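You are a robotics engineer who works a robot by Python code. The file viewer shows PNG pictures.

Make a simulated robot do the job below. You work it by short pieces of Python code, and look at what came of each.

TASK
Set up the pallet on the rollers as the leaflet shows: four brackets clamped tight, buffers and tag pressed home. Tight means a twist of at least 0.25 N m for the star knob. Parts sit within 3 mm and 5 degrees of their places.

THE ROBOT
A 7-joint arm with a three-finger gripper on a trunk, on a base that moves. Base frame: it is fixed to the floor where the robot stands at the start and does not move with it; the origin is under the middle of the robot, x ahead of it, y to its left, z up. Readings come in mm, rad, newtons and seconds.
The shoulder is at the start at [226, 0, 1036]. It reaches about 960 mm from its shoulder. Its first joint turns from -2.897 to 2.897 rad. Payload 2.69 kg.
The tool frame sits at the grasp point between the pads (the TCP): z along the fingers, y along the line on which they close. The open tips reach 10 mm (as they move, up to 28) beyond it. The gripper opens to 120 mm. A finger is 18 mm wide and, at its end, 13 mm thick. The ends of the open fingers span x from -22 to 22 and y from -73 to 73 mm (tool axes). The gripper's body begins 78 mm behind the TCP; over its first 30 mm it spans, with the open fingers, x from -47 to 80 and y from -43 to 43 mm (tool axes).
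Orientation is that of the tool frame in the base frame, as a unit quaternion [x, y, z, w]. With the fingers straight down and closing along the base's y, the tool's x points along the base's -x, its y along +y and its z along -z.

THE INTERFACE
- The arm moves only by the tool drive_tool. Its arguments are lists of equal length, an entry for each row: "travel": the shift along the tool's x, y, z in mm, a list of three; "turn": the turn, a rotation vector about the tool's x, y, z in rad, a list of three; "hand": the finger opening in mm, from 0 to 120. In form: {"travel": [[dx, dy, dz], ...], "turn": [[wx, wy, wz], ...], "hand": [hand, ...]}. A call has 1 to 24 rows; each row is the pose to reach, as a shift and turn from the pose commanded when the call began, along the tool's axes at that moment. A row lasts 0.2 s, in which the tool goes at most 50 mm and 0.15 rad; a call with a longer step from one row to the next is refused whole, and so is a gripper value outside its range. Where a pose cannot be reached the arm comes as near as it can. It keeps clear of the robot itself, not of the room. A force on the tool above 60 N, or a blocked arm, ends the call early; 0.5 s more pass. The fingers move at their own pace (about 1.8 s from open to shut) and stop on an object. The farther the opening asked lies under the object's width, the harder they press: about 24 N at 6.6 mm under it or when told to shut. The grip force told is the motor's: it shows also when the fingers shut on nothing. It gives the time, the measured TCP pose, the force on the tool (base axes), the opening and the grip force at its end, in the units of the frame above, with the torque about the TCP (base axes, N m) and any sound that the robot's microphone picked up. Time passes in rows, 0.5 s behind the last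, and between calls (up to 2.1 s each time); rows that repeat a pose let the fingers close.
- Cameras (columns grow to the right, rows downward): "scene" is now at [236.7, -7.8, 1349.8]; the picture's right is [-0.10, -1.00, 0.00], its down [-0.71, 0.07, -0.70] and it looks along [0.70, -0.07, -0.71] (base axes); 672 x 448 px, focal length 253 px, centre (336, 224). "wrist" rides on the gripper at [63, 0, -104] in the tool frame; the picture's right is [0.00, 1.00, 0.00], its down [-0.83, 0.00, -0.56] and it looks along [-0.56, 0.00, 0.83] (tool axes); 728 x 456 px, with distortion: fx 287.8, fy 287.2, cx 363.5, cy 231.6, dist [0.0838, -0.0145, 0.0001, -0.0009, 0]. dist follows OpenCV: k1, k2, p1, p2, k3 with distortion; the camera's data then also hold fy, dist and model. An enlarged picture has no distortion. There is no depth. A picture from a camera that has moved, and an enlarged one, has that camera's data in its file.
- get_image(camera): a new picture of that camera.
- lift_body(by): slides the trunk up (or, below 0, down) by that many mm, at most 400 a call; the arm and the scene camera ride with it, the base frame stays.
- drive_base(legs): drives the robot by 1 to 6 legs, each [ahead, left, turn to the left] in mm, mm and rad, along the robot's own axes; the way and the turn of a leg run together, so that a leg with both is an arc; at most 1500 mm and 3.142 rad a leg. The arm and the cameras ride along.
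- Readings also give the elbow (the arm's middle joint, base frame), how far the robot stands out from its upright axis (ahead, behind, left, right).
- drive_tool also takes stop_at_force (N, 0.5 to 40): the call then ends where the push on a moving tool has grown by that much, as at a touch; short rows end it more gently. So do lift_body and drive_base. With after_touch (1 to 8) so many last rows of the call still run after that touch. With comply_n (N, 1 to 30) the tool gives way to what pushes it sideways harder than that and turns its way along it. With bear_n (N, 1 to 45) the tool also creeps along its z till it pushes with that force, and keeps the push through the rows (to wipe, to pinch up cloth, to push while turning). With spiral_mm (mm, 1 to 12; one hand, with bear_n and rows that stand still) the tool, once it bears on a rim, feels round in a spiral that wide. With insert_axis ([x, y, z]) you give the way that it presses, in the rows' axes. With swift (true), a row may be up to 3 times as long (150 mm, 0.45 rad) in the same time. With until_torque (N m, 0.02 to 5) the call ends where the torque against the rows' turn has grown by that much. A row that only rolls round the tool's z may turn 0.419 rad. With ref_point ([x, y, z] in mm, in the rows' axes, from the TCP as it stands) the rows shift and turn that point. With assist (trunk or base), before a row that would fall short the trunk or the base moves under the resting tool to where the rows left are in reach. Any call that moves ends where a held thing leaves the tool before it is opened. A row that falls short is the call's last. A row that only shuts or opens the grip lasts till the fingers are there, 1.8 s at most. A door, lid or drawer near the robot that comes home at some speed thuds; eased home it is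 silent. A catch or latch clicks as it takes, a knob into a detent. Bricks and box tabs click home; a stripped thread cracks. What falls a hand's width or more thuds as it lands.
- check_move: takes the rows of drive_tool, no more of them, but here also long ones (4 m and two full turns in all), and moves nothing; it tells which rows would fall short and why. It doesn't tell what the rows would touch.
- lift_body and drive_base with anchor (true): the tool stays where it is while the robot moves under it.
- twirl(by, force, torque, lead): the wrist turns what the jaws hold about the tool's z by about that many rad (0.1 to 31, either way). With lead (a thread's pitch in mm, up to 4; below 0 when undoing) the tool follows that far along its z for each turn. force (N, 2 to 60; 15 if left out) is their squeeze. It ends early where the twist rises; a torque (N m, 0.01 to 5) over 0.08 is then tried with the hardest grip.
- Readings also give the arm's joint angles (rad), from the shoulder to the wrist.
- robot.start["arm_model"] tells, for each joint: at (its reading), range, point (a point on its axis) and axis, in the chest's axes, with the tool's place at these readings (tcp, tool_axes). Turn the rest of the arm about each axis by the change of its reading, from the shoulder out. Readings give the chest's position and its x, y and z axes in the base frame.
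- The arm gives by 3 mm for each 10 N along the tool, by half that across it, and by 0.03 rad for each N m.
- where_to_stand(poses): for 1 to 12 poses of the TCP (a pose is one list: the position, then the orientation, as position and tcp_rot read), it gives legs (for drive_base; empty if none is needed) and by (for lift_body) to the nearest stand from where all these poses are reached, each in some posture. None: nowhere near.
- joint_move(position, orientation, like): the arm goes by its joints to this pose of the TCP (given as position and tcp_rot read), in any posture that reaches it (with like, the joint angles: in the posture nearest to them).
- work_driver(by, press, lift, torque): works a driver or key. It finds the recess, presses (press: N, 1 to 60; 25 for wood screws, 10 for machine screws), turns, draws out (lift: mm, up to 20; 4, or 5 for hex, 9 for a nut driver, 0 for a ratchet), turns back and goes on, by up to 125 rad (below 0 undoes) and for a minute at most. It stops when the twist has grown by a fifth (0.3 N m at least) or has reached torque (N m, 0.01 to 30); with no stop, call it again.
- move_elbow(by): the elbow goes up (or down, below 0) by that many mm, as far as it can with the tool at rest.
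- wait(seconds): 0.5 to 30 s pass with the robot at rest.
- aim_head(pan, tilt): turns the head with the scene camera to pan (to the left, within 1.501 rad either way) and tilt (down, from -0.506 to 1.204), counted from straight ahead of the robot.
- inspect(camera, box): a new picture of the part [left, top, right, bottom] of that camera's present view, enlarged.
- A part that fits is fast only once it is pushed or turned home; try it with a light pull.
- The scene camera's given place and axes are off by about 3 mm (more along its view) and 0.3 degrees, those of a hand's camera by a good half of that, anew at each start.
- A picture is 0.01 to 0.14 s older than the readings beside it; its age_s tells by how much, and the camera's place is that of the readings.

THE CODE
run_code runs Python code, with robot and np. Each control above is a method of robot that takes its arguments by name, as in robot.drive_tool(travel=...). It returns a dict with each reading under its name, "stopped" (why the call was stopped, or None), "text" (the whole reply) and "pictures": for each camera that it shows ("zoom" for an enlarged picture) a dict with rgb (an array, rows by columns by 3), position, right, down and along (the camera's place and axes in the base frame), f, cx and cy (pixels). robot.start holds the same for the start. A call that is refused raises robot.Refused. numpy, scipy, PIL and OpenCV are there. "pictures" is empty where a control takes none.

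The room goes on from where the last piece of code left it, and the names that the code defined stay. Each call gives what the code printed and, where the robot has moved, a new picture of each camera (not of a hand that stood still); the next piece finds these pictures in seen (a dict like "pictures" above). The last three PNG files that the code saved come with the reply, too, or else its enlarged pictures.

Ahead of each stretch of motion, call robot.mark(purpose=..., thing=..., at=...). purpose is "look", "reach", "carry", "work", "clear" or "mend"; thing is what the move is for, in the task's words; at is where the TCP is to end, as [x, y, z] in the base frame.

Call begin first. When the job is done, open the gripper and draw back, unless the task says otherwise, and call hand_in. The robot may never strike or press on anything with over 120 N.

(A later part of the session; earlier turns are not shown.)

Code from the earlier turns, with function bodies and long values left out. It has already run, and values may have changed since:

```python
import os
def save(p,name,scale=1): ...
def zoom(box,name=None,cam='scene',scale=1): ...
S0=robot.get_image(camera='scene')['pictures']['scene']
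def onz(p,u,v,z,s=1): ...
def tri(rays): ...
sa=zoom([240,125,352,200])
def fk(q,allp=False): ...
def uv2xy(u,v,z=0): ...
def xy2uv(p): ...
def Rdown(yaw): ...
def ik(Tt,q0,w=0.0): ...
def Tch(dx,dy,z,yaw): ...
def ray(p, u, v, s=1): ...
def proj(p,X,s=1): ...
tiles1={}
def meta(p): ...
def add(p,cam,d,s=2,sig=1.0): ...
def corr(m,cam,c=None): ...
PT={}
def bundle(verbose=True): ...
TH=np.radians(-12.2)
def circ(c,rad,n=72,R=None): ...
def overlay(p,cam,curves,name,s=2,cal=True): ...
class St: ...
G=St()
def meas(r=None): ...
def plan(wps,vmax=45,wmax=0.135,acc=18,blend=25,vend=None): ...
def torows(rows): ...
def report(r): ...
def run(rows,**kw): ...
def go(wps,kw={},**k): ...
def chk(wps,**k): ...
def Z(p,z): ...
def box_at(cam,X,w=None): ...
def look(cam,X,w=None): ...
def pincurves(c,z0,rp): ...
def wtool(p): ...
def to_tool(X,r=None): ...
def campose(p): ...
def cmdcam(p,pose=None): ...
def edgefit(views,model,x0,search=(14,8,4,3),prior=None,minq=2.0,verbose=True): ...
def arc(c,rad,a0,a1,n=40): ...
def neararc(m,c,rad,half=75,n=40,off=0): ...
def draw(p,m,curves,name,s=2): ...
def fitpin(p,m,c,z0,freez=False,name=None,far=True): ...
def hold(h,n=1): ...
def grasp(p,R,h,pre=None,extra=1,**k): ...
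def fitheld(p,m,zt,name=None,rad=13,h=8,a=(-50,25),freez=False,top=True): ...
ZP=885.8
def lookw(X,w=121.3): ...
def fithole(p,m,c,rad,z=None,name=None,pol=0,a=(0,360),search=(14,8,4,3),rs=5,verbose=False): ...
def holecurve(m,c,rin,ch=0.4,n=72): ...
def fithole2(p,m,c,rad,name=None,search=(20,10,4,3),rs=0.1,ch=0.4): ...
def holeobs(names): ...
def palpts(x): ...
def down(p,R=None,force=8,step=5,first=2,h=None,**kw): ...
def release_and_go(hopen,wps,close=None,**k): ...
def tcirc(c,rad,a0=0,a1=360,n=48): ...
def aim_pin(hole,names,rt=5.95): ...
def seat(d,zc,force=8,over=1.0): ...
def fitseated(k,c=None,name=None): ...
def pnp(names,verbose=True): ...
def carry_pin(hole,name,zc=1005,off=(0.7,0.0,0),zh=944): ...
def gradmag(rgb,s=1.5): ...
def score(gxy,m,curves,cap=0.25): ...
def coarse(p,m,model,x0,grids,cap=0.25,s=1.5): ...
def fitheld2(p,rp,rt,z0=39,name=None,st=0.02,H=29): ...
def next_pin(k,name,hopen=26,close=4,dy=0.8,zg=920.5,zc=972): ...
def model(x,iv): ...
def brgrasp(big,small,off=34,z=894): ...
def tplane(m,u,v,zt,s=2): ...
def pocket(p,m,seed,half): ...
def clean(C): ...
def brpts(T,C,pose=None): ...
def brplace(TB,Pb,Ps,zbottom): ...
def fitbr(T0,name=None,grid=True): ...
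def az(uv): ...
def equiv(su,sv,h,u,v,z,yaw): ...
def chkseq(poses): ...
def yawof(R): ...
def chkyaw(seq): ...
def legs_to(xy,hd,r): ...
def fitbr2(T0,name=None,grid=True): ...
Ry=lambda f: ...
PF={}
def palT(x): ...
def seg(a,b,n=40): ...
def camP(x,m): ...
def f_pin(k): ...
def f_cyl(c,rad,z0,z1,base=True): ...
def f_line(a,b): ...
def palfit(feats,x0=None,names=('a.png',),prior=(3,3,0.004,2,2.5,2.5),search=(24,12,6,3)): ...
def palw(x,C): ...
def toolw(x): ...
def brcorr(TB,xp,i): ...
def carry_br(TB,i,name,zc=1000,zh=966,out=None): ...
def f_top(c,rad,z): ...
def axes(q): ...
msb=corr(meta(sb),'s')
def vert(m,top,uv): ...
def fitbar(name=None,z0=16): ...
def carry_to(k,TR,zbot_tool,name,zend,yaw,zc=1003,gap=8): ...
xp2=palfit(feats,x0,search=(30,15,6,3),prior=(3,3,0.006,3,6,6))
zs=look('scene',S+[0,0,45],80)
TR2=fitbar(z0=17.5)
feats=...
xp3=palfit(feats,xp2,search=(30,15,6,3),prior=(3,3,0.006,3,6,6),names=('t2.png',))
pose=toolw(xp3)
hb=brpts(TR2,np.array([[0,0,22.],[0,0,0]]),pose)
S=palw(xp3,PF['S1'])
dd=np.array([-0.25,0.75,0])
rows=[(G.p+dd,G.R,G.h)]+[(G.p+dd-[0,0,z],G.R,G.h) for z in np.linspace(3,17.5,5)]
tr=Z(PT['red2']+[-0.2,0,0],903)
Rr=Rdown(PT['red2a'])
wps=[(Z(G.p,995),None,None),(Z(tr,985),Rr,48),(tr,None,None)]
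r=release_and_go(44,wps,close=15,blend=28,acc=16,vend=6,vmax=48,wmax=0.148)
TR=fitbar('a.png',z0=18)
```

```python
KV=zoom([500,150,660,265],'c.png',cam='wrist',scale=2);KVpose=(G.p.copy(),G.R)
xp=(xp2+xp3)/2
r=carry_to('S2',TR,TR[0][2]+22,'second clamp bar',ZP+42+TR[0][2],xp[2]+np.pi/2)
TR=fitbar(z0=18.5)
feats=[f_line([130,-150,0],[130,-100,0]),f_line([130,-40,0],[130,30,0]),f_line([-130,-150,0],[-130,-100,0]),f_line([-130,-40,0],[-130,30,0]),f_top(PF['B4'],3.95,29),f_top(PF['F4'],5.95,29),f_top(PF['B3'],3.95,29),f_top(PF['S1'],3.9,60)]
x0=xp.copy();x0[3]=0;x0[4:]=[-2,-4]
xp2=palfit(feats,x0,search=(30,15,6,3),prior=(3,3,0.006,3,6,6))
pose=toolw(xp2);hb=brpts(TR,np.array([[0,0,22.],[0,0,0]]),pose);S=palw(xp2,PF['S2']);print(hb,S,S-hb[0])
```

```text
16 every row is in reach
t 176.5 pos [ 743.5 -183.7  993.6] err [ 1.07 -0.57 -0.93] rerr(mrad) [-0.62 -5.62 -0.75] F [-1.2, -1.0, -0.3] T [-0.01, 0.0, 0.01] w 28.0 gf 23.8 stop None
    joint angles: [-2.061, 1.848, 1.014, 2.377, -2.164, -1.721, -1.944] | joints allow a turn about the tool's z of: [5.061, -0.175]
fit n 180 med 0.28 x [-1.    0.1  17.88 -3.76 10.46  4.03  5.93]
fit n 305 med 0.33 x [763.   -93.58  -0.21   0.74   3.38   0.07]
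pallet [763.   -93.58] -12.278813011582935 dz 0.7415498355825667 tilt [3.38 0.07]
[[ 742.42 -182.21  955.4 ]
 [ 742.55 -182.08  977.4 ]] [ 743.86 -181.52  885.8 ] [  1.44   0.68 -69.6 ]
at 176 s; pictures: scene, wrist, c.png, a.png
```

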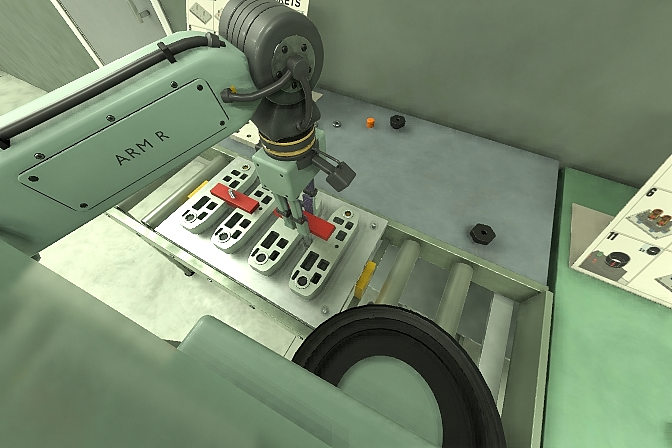

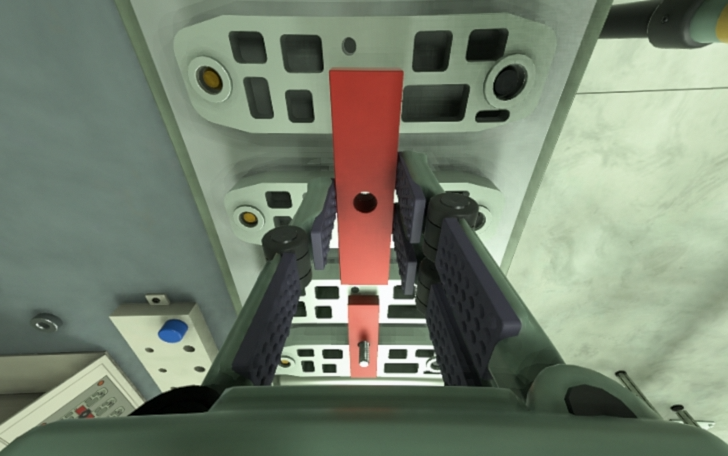

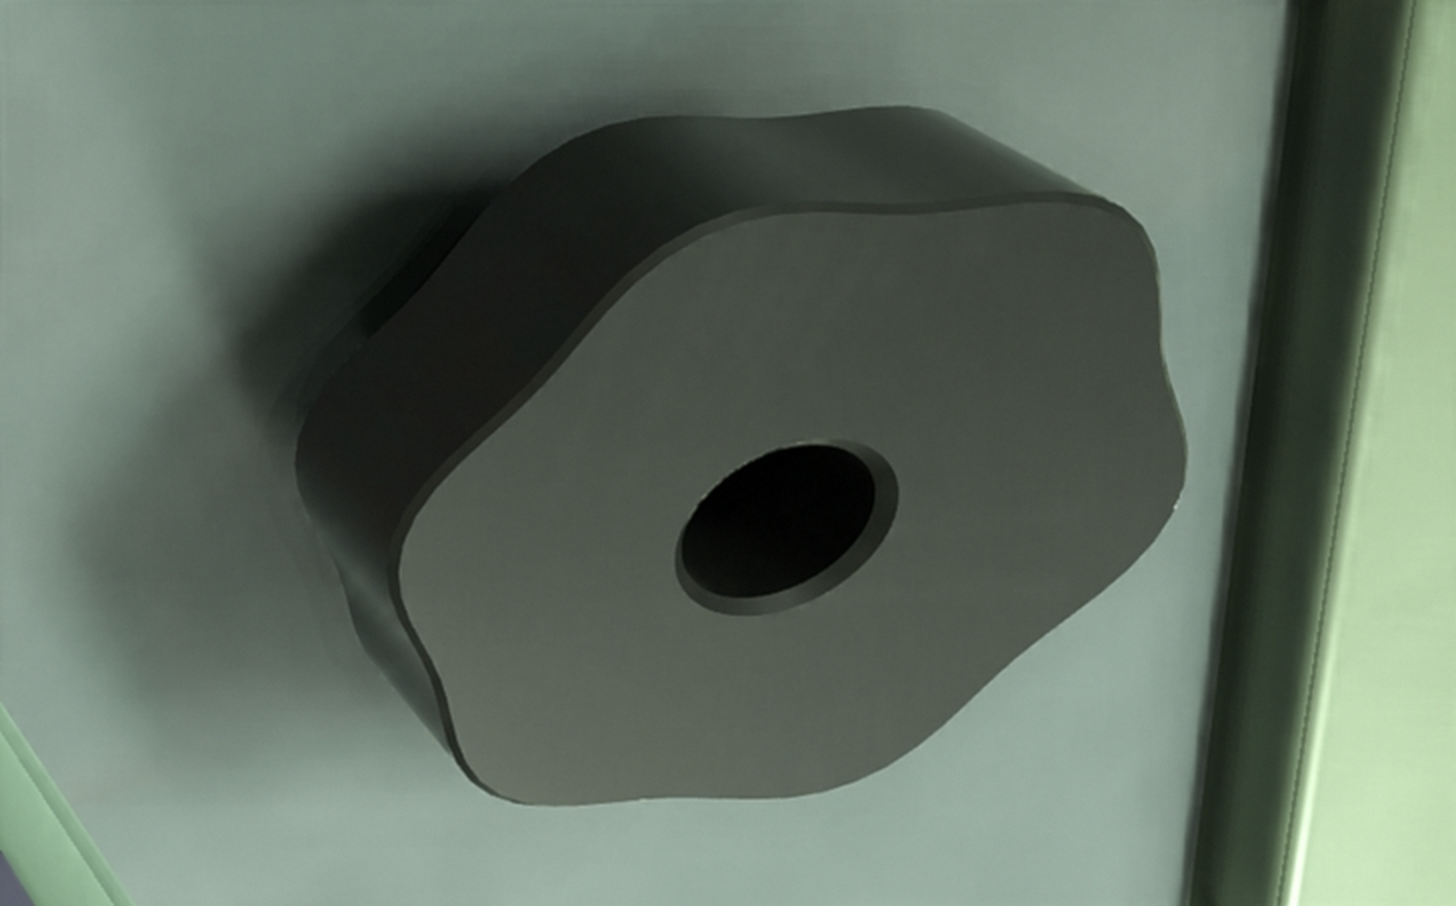

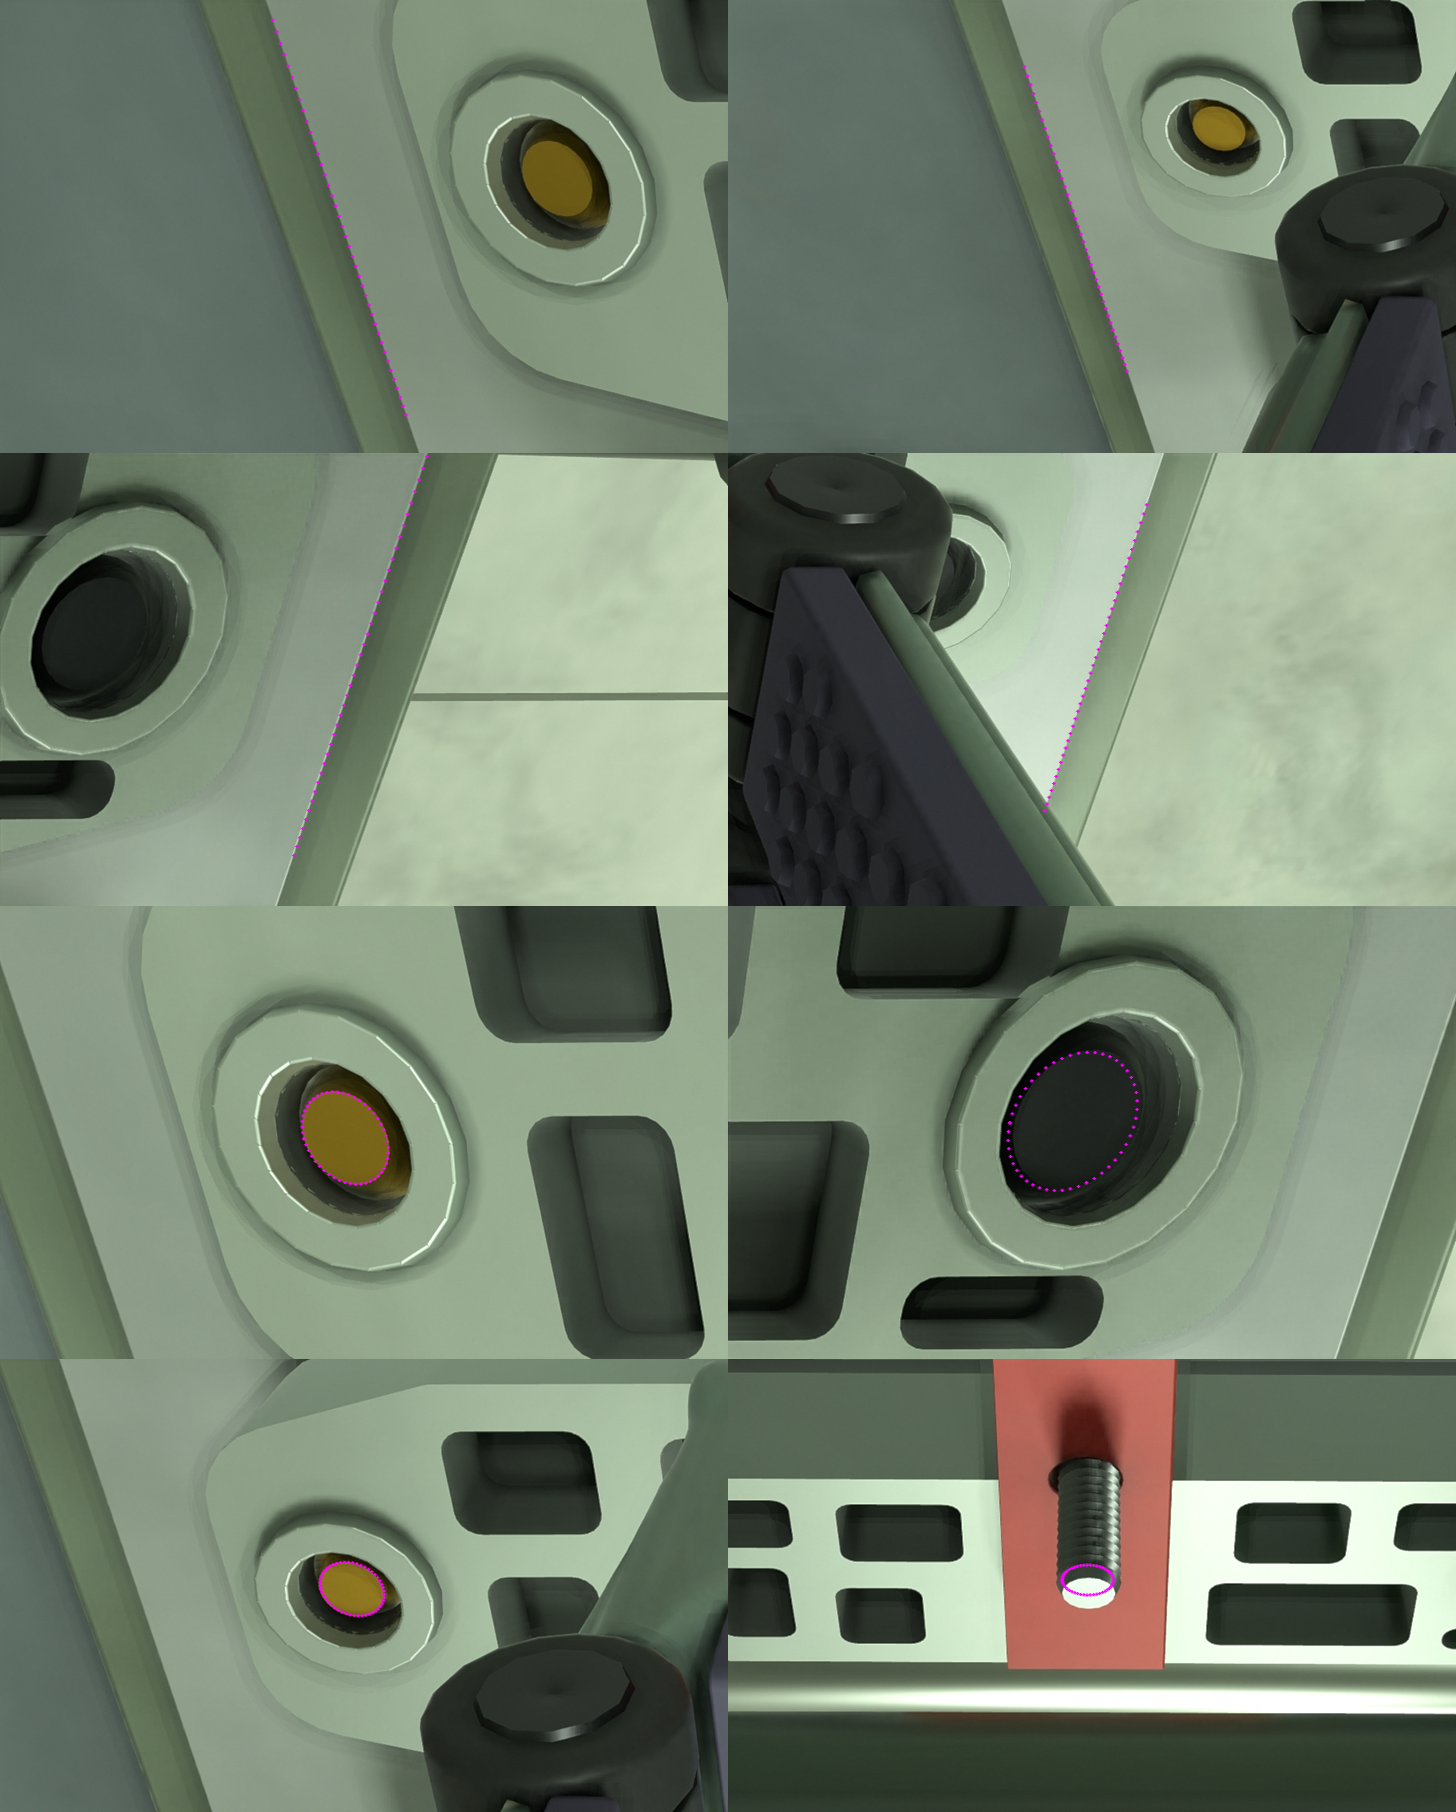

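```python
xp2=palfit(feats[:-1],xp2,search=(10,6,3),prior=(3,3,0.006,3,6,6),names=('t2.png',));os.remove('t2.png')
T=palT(xp2);p=lookw(T(PF['S1']+[0,0,50]));m=cmdcam(p)
def model(x,iv): return [(T(arc([x[0],90,x[1]],3.95,0,6.28,50)),-1*0)]
x0=coarse(p,m,model,[0,60],[np.arange(-1,1.1,0.25),np.arange(-1,4,0.25)],cap=3,s=1)
x=edgefit([(p['rgb'],m)],model,x0,search=(4,3));draw(p,m,model(x,0),'a.png',1)
pose=toolw(xp2);hb=brpts(TR,np.array([[0,0,22.],[0,0,0]]),pose);S=palw(xp2,PF['S2']);print(hb,S,S-hb[0])
zs=look('scene',S+[0,0,60],80);ms=corr(meta(zs),'s')
save(zs,'b.png',2)
```

```text
fit n 286 med 0.29 x [763.   -93.62  -0.21   0.75   2.96   0.09]
pallet [763.   -93.62] -12.272005400534699 dz 0.7516807854884612 tilt [2.96 0.09]
fit n 50 med 0.22 x [-0.1  62.08]
[[ 742.42 -182.23  955.41]
 [ 742.55 -182.08  977.41]] [ 743.87 -181.57  885.8 ] [  1.45   0.66 -69.61]
at 176 s; pictures: a.png, b.png
```

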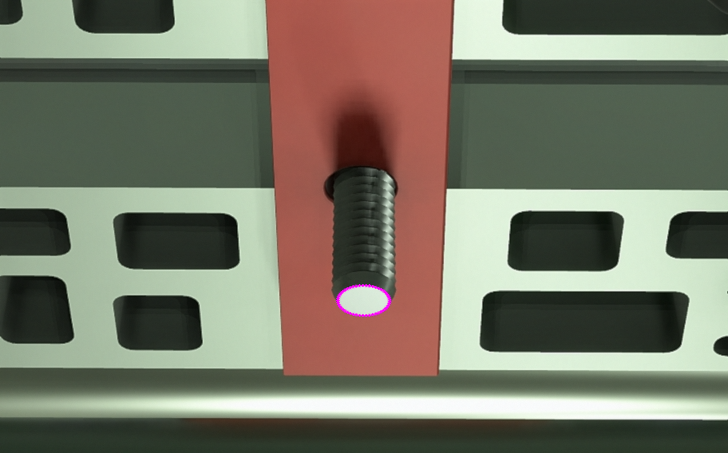

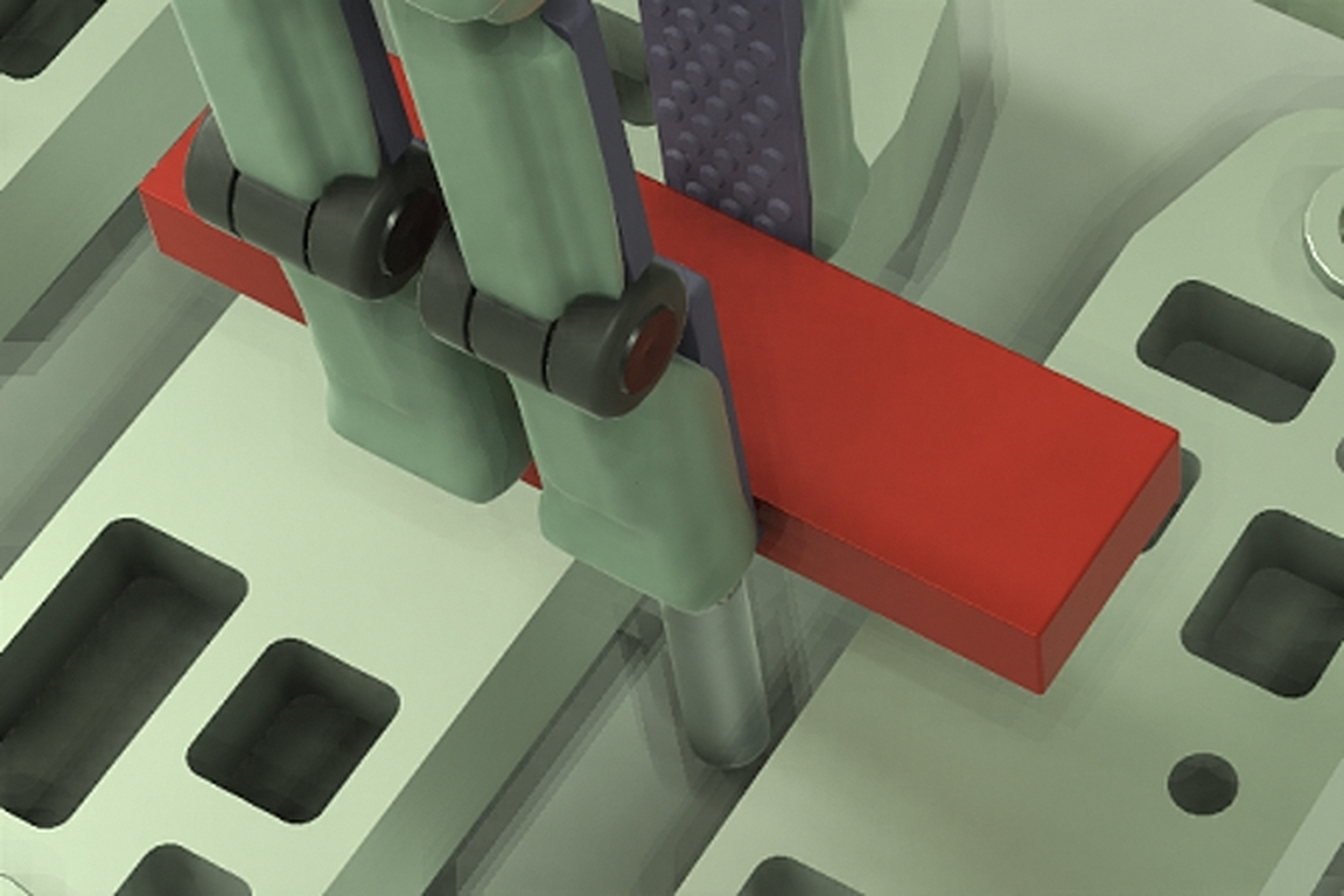

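```python
HS=62
r=down(G.p+[1.15,0.25,-50.5],force=12)
```

```text
t 178.9 pos [ 744.7 -182.3  961.3] err [ 1.12  0.58 17.27] rerr(mrad) [-0.62 -5.62 -0.75] F [-1.0, 0.4, -1.2] T [0.01, 0.01, 0.0] w 28.0 gf 24.2 stop stopped in row 10: the force on the tool changed by as much as was asked; the commanded pose now lies on the row's line, as far along as the tool got
    joint angles: [-2.059, 1.815, 1.1, 2.426, -2.084, -1.674, -1.955] | joints allow a turn about the tool's z of: [5.061, -0.175] | stopped in row 10: the force on the tool changed by as much as was asked; the commanded pose now lies on the row's line, as far along as the tool got
   stopped at z 962.2332254946621
at 179 s; pictures: scene, wrist
```

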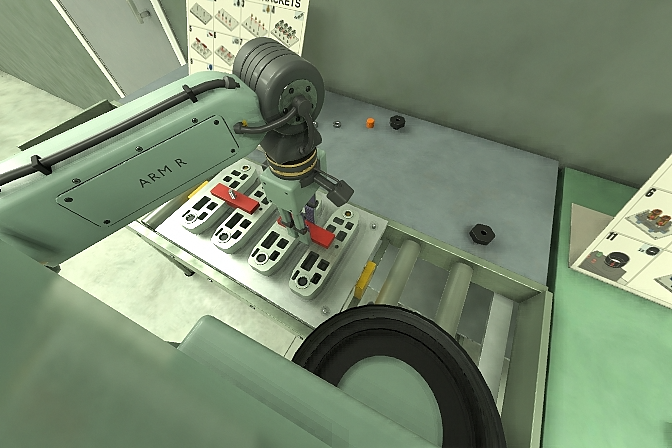

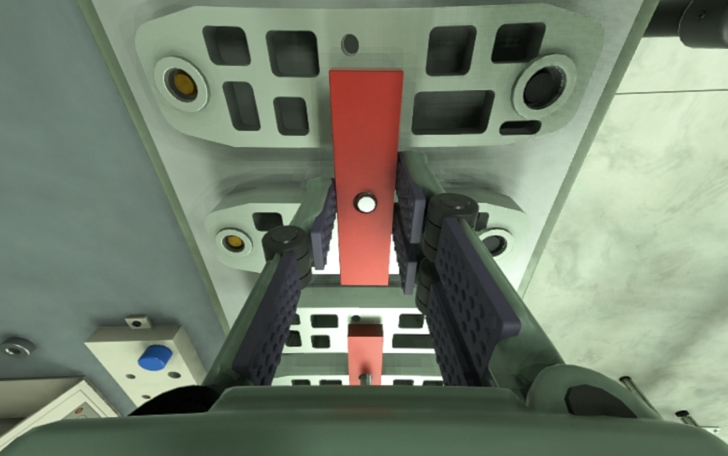

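```python
G.p[2]=961.3
zw=zoom([313,165,415,241],'c.png',cam='wrist',scale=2)
TR2=fitbar(z0=18)
feats=[f_line([130,-150,0],[130,-100,0]),f_line([130,-40,0],[130,30,0]),f_line([-130,-150,0],[-130,-100,0]),f_line([-130,-40,0],[-130,30,0]),f_top(PF['B4'],3.95,29),f_top(PF['F4'],5.95,29),f_top(PF['B3'],3.95,29)]
xp3=palfit(feats,xp2,search=(30,15,6,3),prior=(3,3,0.006,3,6,6),names=('t2.png',));os.remove('t2.png')
pose=toolw(xp3);hb=brpts(TR2,np.array([[0,0,22.],[0,0,0]]),pose);S=palw(xp3,PF['S2']);print(hb,S,S-hb[0])
m=cmdcam(zw)
def model(x,iv): return [(tcirc(x,3.95),0)]
x0=coarse(zw,m,model,[-1,0,15],[np.arange(-2,2.1,0.2),np.arange(-1,1.1,0.2)],cap=3,s=1)
x=edgefit([(zw['rgb'],m)],model,x0,search=(4,3));print('stud top in tool',x,'expected z',pose[0][2]-ZP-62)
```

```text
fit n 170 med 0.26 x [-1.14  0.01 18.72 -1.12 -1.46  3.23  5.91]
fit n 271 med 0.26 x [762.18 -94.33  -0.22   1.73   2.49  -0.26]
pallet [762.18 -94.33] -12.328660190629414 dz 1.732372620837515 tilt [ 2.49 -0.26]
[[ 743.81 -181.63  922.32]
 [ 743.82 -181.73  944.32]] [ 742.96 -182.26  885.8 ] [ -0.85  -0.62 -36.52]
fit n 48 med 0.24 x [-0.35  0.75 14.83]
stud top in tool [-0.35  0.75 14.83] expected z 15.23237262083751
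at 179 s; pictures: c.png
```

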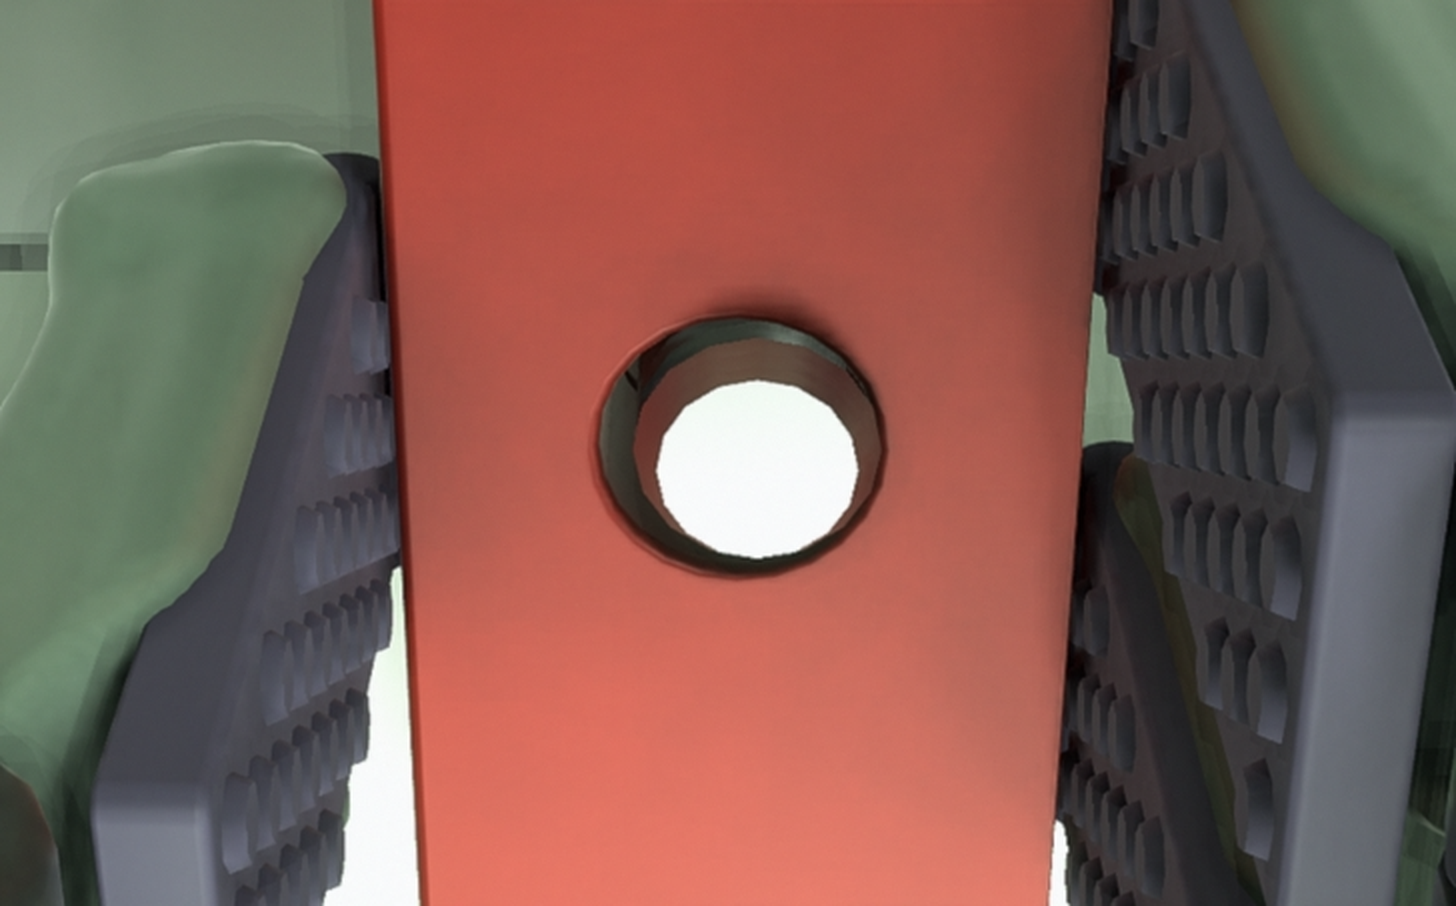

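```python
robot.mark(purpose='mend',thing='second clamp bar',at=list(G.p-[0,0,17]))
dd=np.array([-0.8,-0.55,0])
rows=[(G.p+dd,G.R,G.h)]+[(G.p+dd-[0,0,z],G.R,G.h) for z in np.linspace(3,17.5,5)]
r=run(rows,stop_at_force=8)
if r['stopped']: G.p[2]=meas()[0][2]
zq=zoom([300,100,412,175],'a.png',scale=2)
```

```text
t 180.5 pos [ 743.5 -182.6  945.7] err [0.72 0.83 1.9 ] rerr(mrad) [-0.62 -5.62 -0.75] F [-0.5, 0.4, -1.4] T [0.03, 0.01, 0.01] w 28.0 gf 23.6 stop None
    joint angles: [-2.059, 1.796, 1.14, 2.45, -2.042, -1.655, -1.963] | joints allow a turn about the tool's z of: [5.061, -0.349]
at 180 s; pictures: scene, wrist, a.png
```

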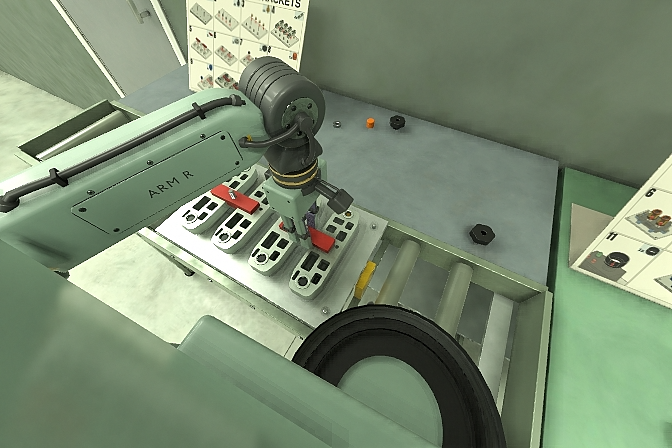

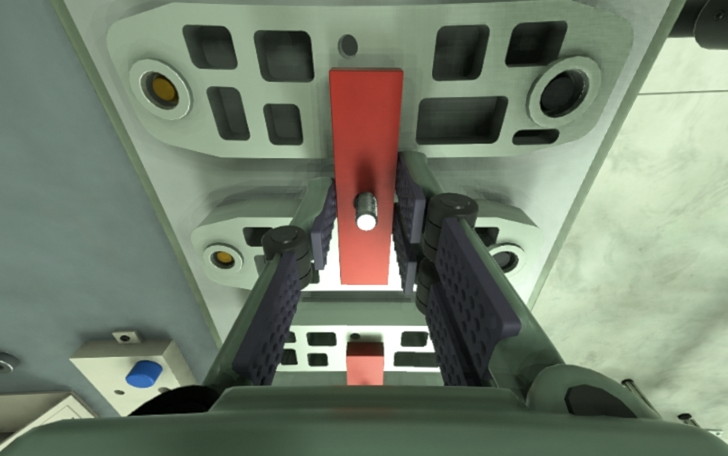

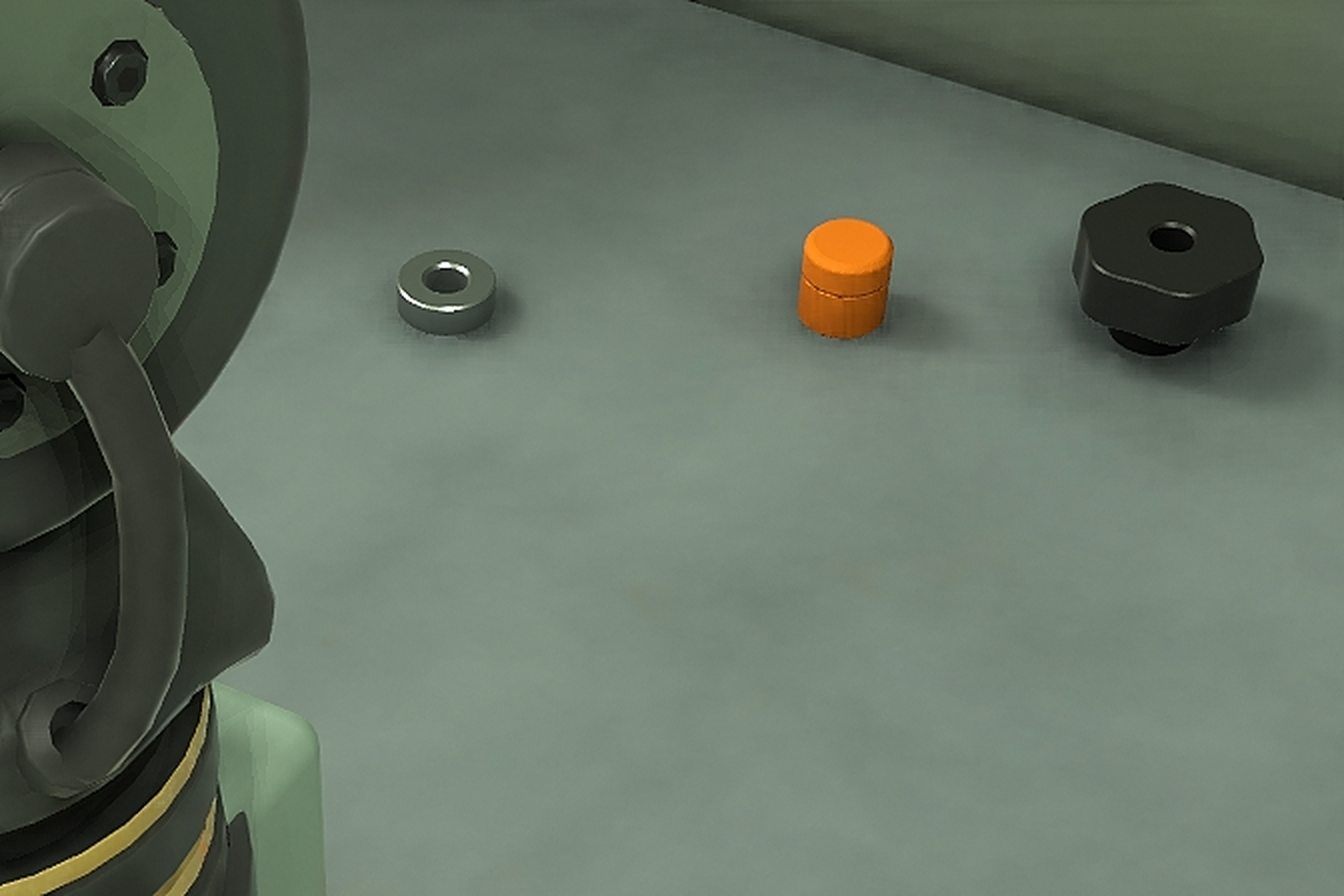

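```python
def studtop(z0,name=None,rng=2.1):
    zw=lookw(G.p+G.R.apply([0,0,z0]));m=cmdcam(zw)
    def model(x,iv): return [(tcirc(x,3.95),0)]
    x0=coarse(zw,m,model,[-0.5,0,z0],[np.arange(-rng,rng,0.2),np.arange(-1.5,1.6,0.25)],cap=3,s=1)
    x=edgefit([(zw['rgb'],m)],model,x0,search=(4,3))
    if name: draw(zw,m,model(x,0),name,1)
    return x
x=studtop(-1,'a.png');print('stud above bar',18.5-x[2])
sA=corr(meta(S0),'s');sB=corr(meta(seen['scene']),'s')
for nm,uv,z in [('bottom right',(310,148),863.7)]: print(nm,xy2uv(onz(sA,*uv,z)))
X=onz(sA,309.5,56,1140);print('top right if z=1140',xy2uv(X),xy2uv(onz(sA,309.5,56,1170)))
m=corr(meta(zq),'s')
for k,uv,z in [('w2',(447,277),871.7),('o2',(849,243),881.7),('knob1',(1172,237),890)]: print(k,onz(m,*uv,z,2),PT[k], tri([ray(m,*uv,2),ray(msb,*{'w2':(6,311),'o2':(190,256),'knob1':(334,221)}[k],2)]))
```

```text
fit n 48 med 0.24 x [-0.55  0.63 -1.05]
stud above bar 19.54634295678591
bottom right [1099.14  242.41]
top right if z=1140 [1199.97  242.62] [1059.51  213.38]
w2 [1162.06 -116.31  871.7 ] [1161.26 -116.51  871.49] (array([1161.75, -116.52,  871.4 ]), [0.46, 0.46])
o2 [1190.46 -211.63  881.7 ] [1189.16 -212.79  881.7 ] (array([1187.72, -212.21,  882.95]), [0.54, 0.54])
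knob1 [1203.5  -288.07  890.  ] [1203.17 -288.64  890.  ] (array([1202.02, -288.2 ,  890.75]), [0.2, 0.2])
at 180 s; pictures: a.png
```

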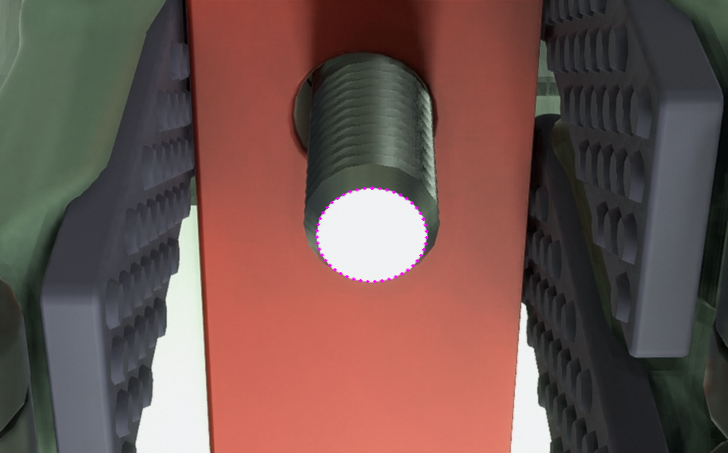

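```python
e1=tri([ray(corr(meta(sa),'s'),808,275,2),ray(corr(meta(tiles1['rack']),'s'),788,271,2)]);print(xy2uv(e1[0]),e1)
assert xy2uv(e1[0])[1]>247
Rw=Rdown(TH+np.pi/2);tw=Z(PT['w1']+[0.3,0.2,0],915)-Rw.apply([0,0.4,0])
wps=[(Z(G.p,995),None,None),(Z(tw,970)+uv2xy(-10,-20),Rw,42),(tw,None,None)]
chk(wps)
robot.mark(purpose='reach',thing='first washer',at=list(Z(tw,892)))
r=release_and_go(44,wps,blend=28,acc=16,vend=7,vmax=46)
def fitwasher(c,name=None):
    p=lookw(c);m=cmdcam(p)
    def model(x,iv): return [(neararc(m,[x[0],x[1],x[2]-8],11.93,60),0),(neararc(m,[x[0],x[1],x[2]-0.5],11.93,60,off=180),0),(arc([x[0],x[1],x[2]],x[3],0,6.28,50),0)]
    x0=coarse(p,m,model,[c[0],c[1],c[2],5.8],[np.arange(-3,3.1,0.3),np.arange(-3,3.1,0.3)],cap=1,s=2)
    x=edgefit([(p['rgb'],m)],model,x0,search=(10,6,3),prior=[9,9,3,1])
    if name: draw(p,m,model(x,0),name,2)
    return x
x=fitwasher(PT['w1'],'a.png')
```

```text
[1089.8   250.28] (array([1118.07,   14.32,  868.2 ]), [0.03, 0.03])
every row is in reach
t 184.4 pos [1141.   -50.1  918.8] err [0.83 1.25 3.8 ] rerr(mrad) [-1.56 -1.26  0.36] F [0.3, -0.2, 0.2] T [0.05, 0.03, -0.03] w 42.9 gf 0.0 stop None
    joint angles: [-0.956, 1.759, 1.604, 0.719, -1.723, -1.691, -1.279] | joints allow a turn about the tool's z of: [4.189, -1.745]
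fit n 134 med 0.43 x [1138.7   -52.12  869.8     6.16]
at 184 s; pictures: scene, wrist, a.png
```

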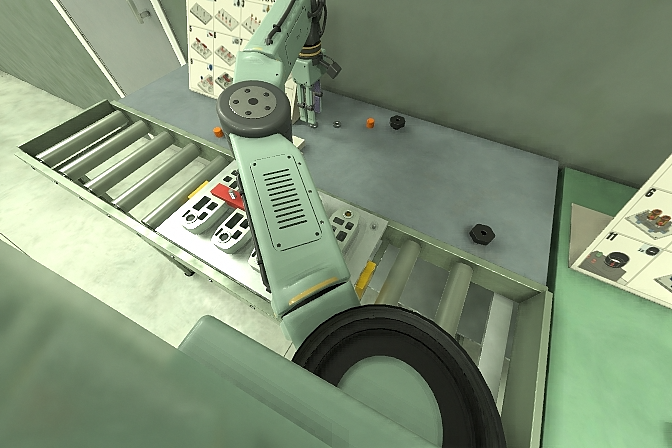

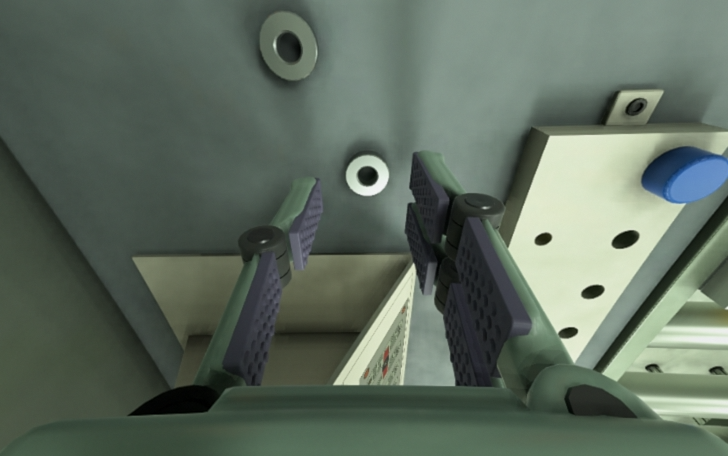

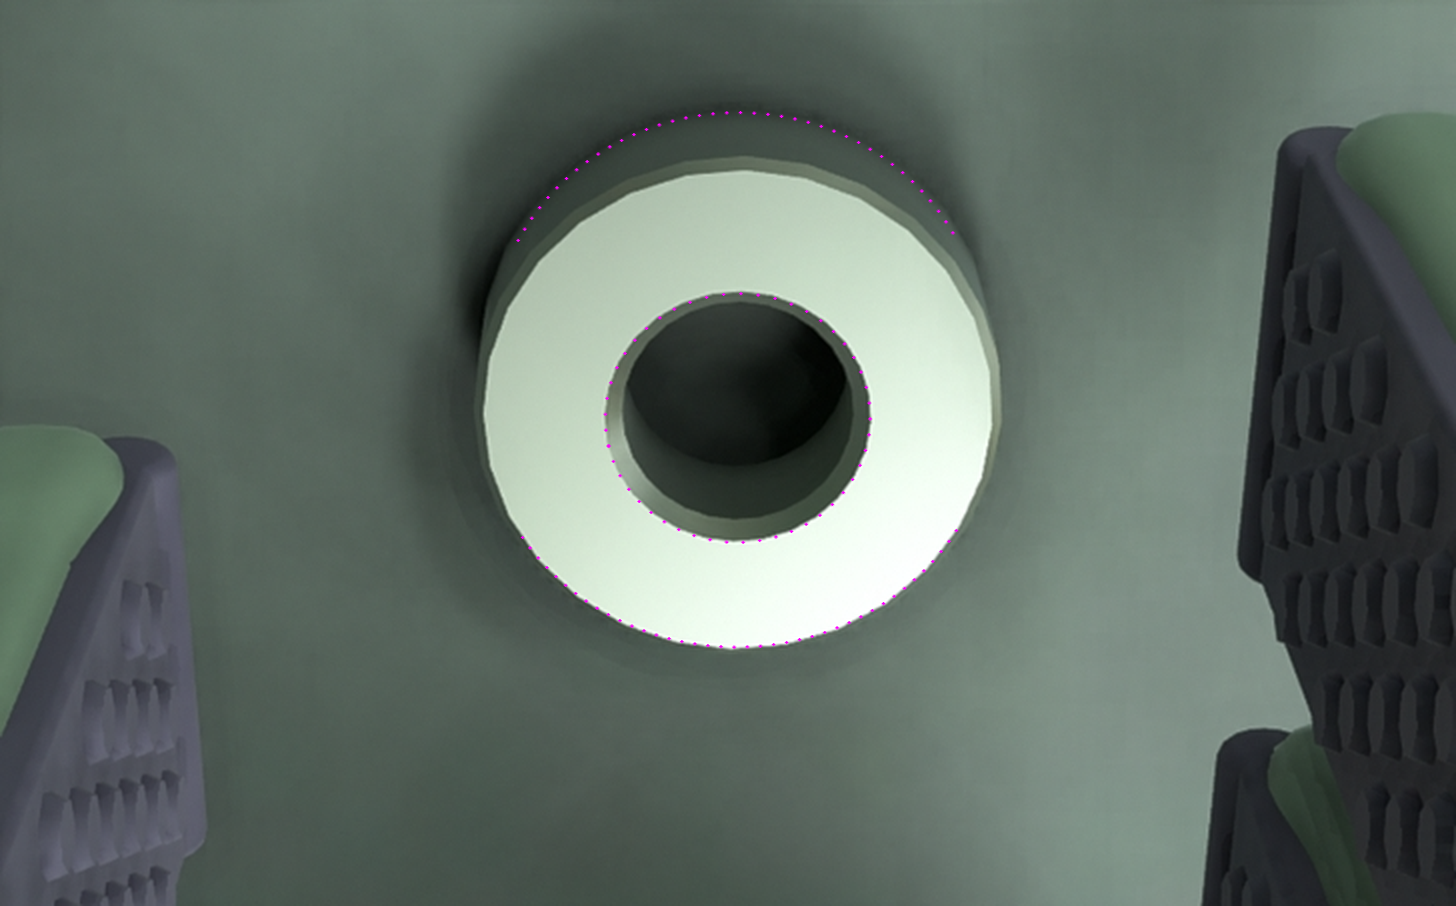

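```python
R_={}
for k,rad in [('k4',6.4),('k3',6.4),('g4',4.4),('g3',4.4)]:
    c=Z(PT[k],881.5);p=lookw(c);m=cmdcam(p)
    def model(x,iv): return [(arc([x[0],x[1],881.5],x[2],0,6.28,60),-1)]
    x0=coarse(p,m,model,[c[0],c[1],rad],[np.arange(-4,4.1,0.4),np.arange(-4,4.1,0.4)],cap=1,s=2)
    x=edgefit([(p['rgb'],m)],model,x0,search=(10,6,3),verbose=False);R_[k]=x;print(k,x,x[:2]-c[:2])
print(np.linalg.norm(R_['k4'][:2]-R_['k3'][:2]),np.linalg.norm(R_['g4'][:2]-R_['g3'][:2]),np.linalg.norm(R_['k4'][:2]-R_['g4'][:2]),np.linalg.norm(R_['k3'][:2]-R_['g3'][:2]),m['position'][2]-881.5)
def fitwasher2(c,name=None,zfix=False,ro=11.6,ri=6.1):
    p=lookw(c);m=cmdcam(p)
    def model(x,iv): return [(arc([x[0],x[1],x[2]],x[4],0,6.28,70),0),(arc([x[0],x[1],x[2]],x[3],0,6.28,50),0)]
    x0=coarse(p,m,model,[c[0],c[1],c[2],ri,ro],[np.arange(-3,3.1,0.3),np.arange(-3,3.1,0.3)],cap=2,s=2)
    x=edgefit([(p['rgb'],m)],model,x0,search=(10,6,3),prior=[9,9,1e-4,1,1] if zfix else [9,9,9,1,1e-4])
    if name: draw(p,m,model(x,0),name,1)
    return x
a=fitwasher2(Z(PT['w1'],869.5),'a.png',True);b=fitwasher2(Z(PT['w2'],869.5),'b.png',True)
print(np.linalg.norm(a[:2]-b[:2]),np.linalg.norm(PT['w1'][:2]-PT['w2'][:2]),m['position'][2]-869.5)
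```

```text
k4 [1004.57   11.39    6.55] [ 3.28 -3.24]
k3 [1013.18   51.22    6.54] [ 3.15 -4.92]
g4 [1047.04    2.23    4.63] [ 2.06 -3.27]
g3 [1073.72   51.49   25.73] [19.65  4.88]
40.75256181352259 56.018419911719036 43.445591657320676 60.539454394219426 139.49642197294543
fit n 125 med 0.22 x [1138.72  -52.07  869.5     6.18   11.81]
fit n 89 med 1.08 x [1160.72 -116.3   869.5     5.87   11.96]
67.89962281043896 68.58967689499369 151.49642197294543
at 184 s; pictures: a.png, b.png
```

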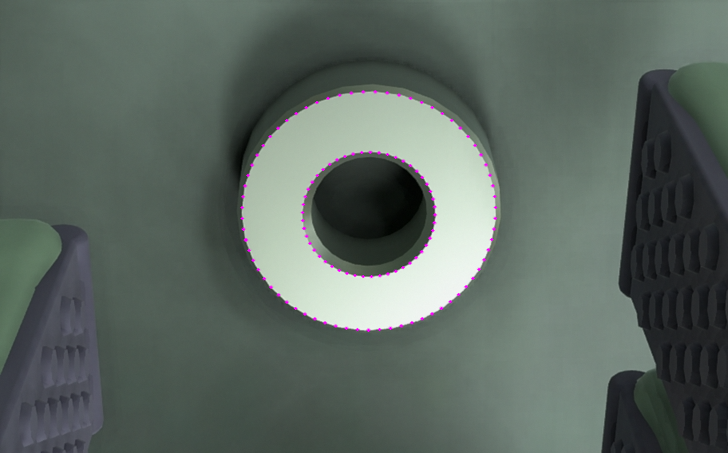

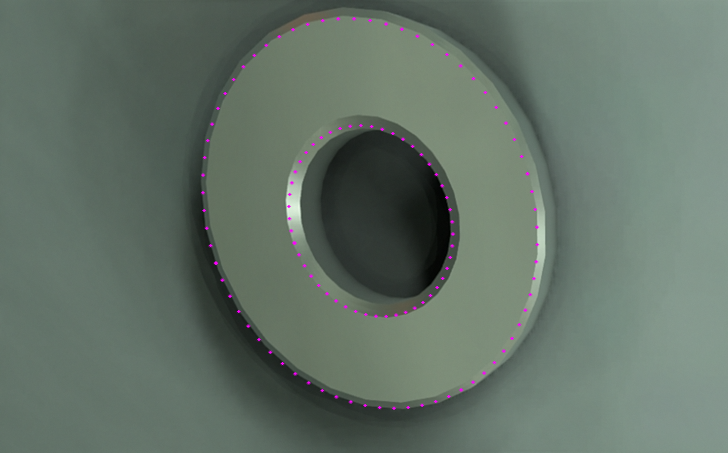

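```python
a=fitwasher2(Z(PT['w1'],867.4),None,True,ro=12,ri=6.25)
def grasp_low(p,close,force=3,up=0.7,R=None):
    R=G.R if R is None else R
    n=int(np.ceil((G.p[2]-p[2]+up)/5));rows=[]
    for i in range(1,n+1):
        q=G.p+(p-G.p)*min(1,i/2);q[2]=G.p[2]+(p[2]-up-G.p[2])*i/n;rows.append((q,R,G.h))
    rows+=[(p,R,G.h),(p,R,close),(p,R,close)]
    return run(rows,stop_at_force=force,after_touch=3)
tw=Z(a,888.5)-G.R.apply([0,0.4,0])+[0.3,0.3,0]
r=grasp_low(tw,12)
```

```text
fit n 125 med 0.24 x [1138.88  -51.2   867.4     6.27   11.98]
t 187.0 pos [1140.2  -49.9  891. ] err [0.63 1.09 2.5 ] rerr(mrad) [-1.56 -1.26  0.36] F [-0.3, -0.2, -0.1] T [-0.01, 0.01, 0.01] w 23.9 gf 24.0 stop None
    mean force: [0.01, 0.08, 0.16] | joint angles: [-0.979, 1.721, 1.6, 0.768, -1.698, -1.656, -1.302] | joints allow a turn about the tool's z of: [4.189, -1.745]
at 187 s; pictures: scene, wrist, 420_zoom.png
```

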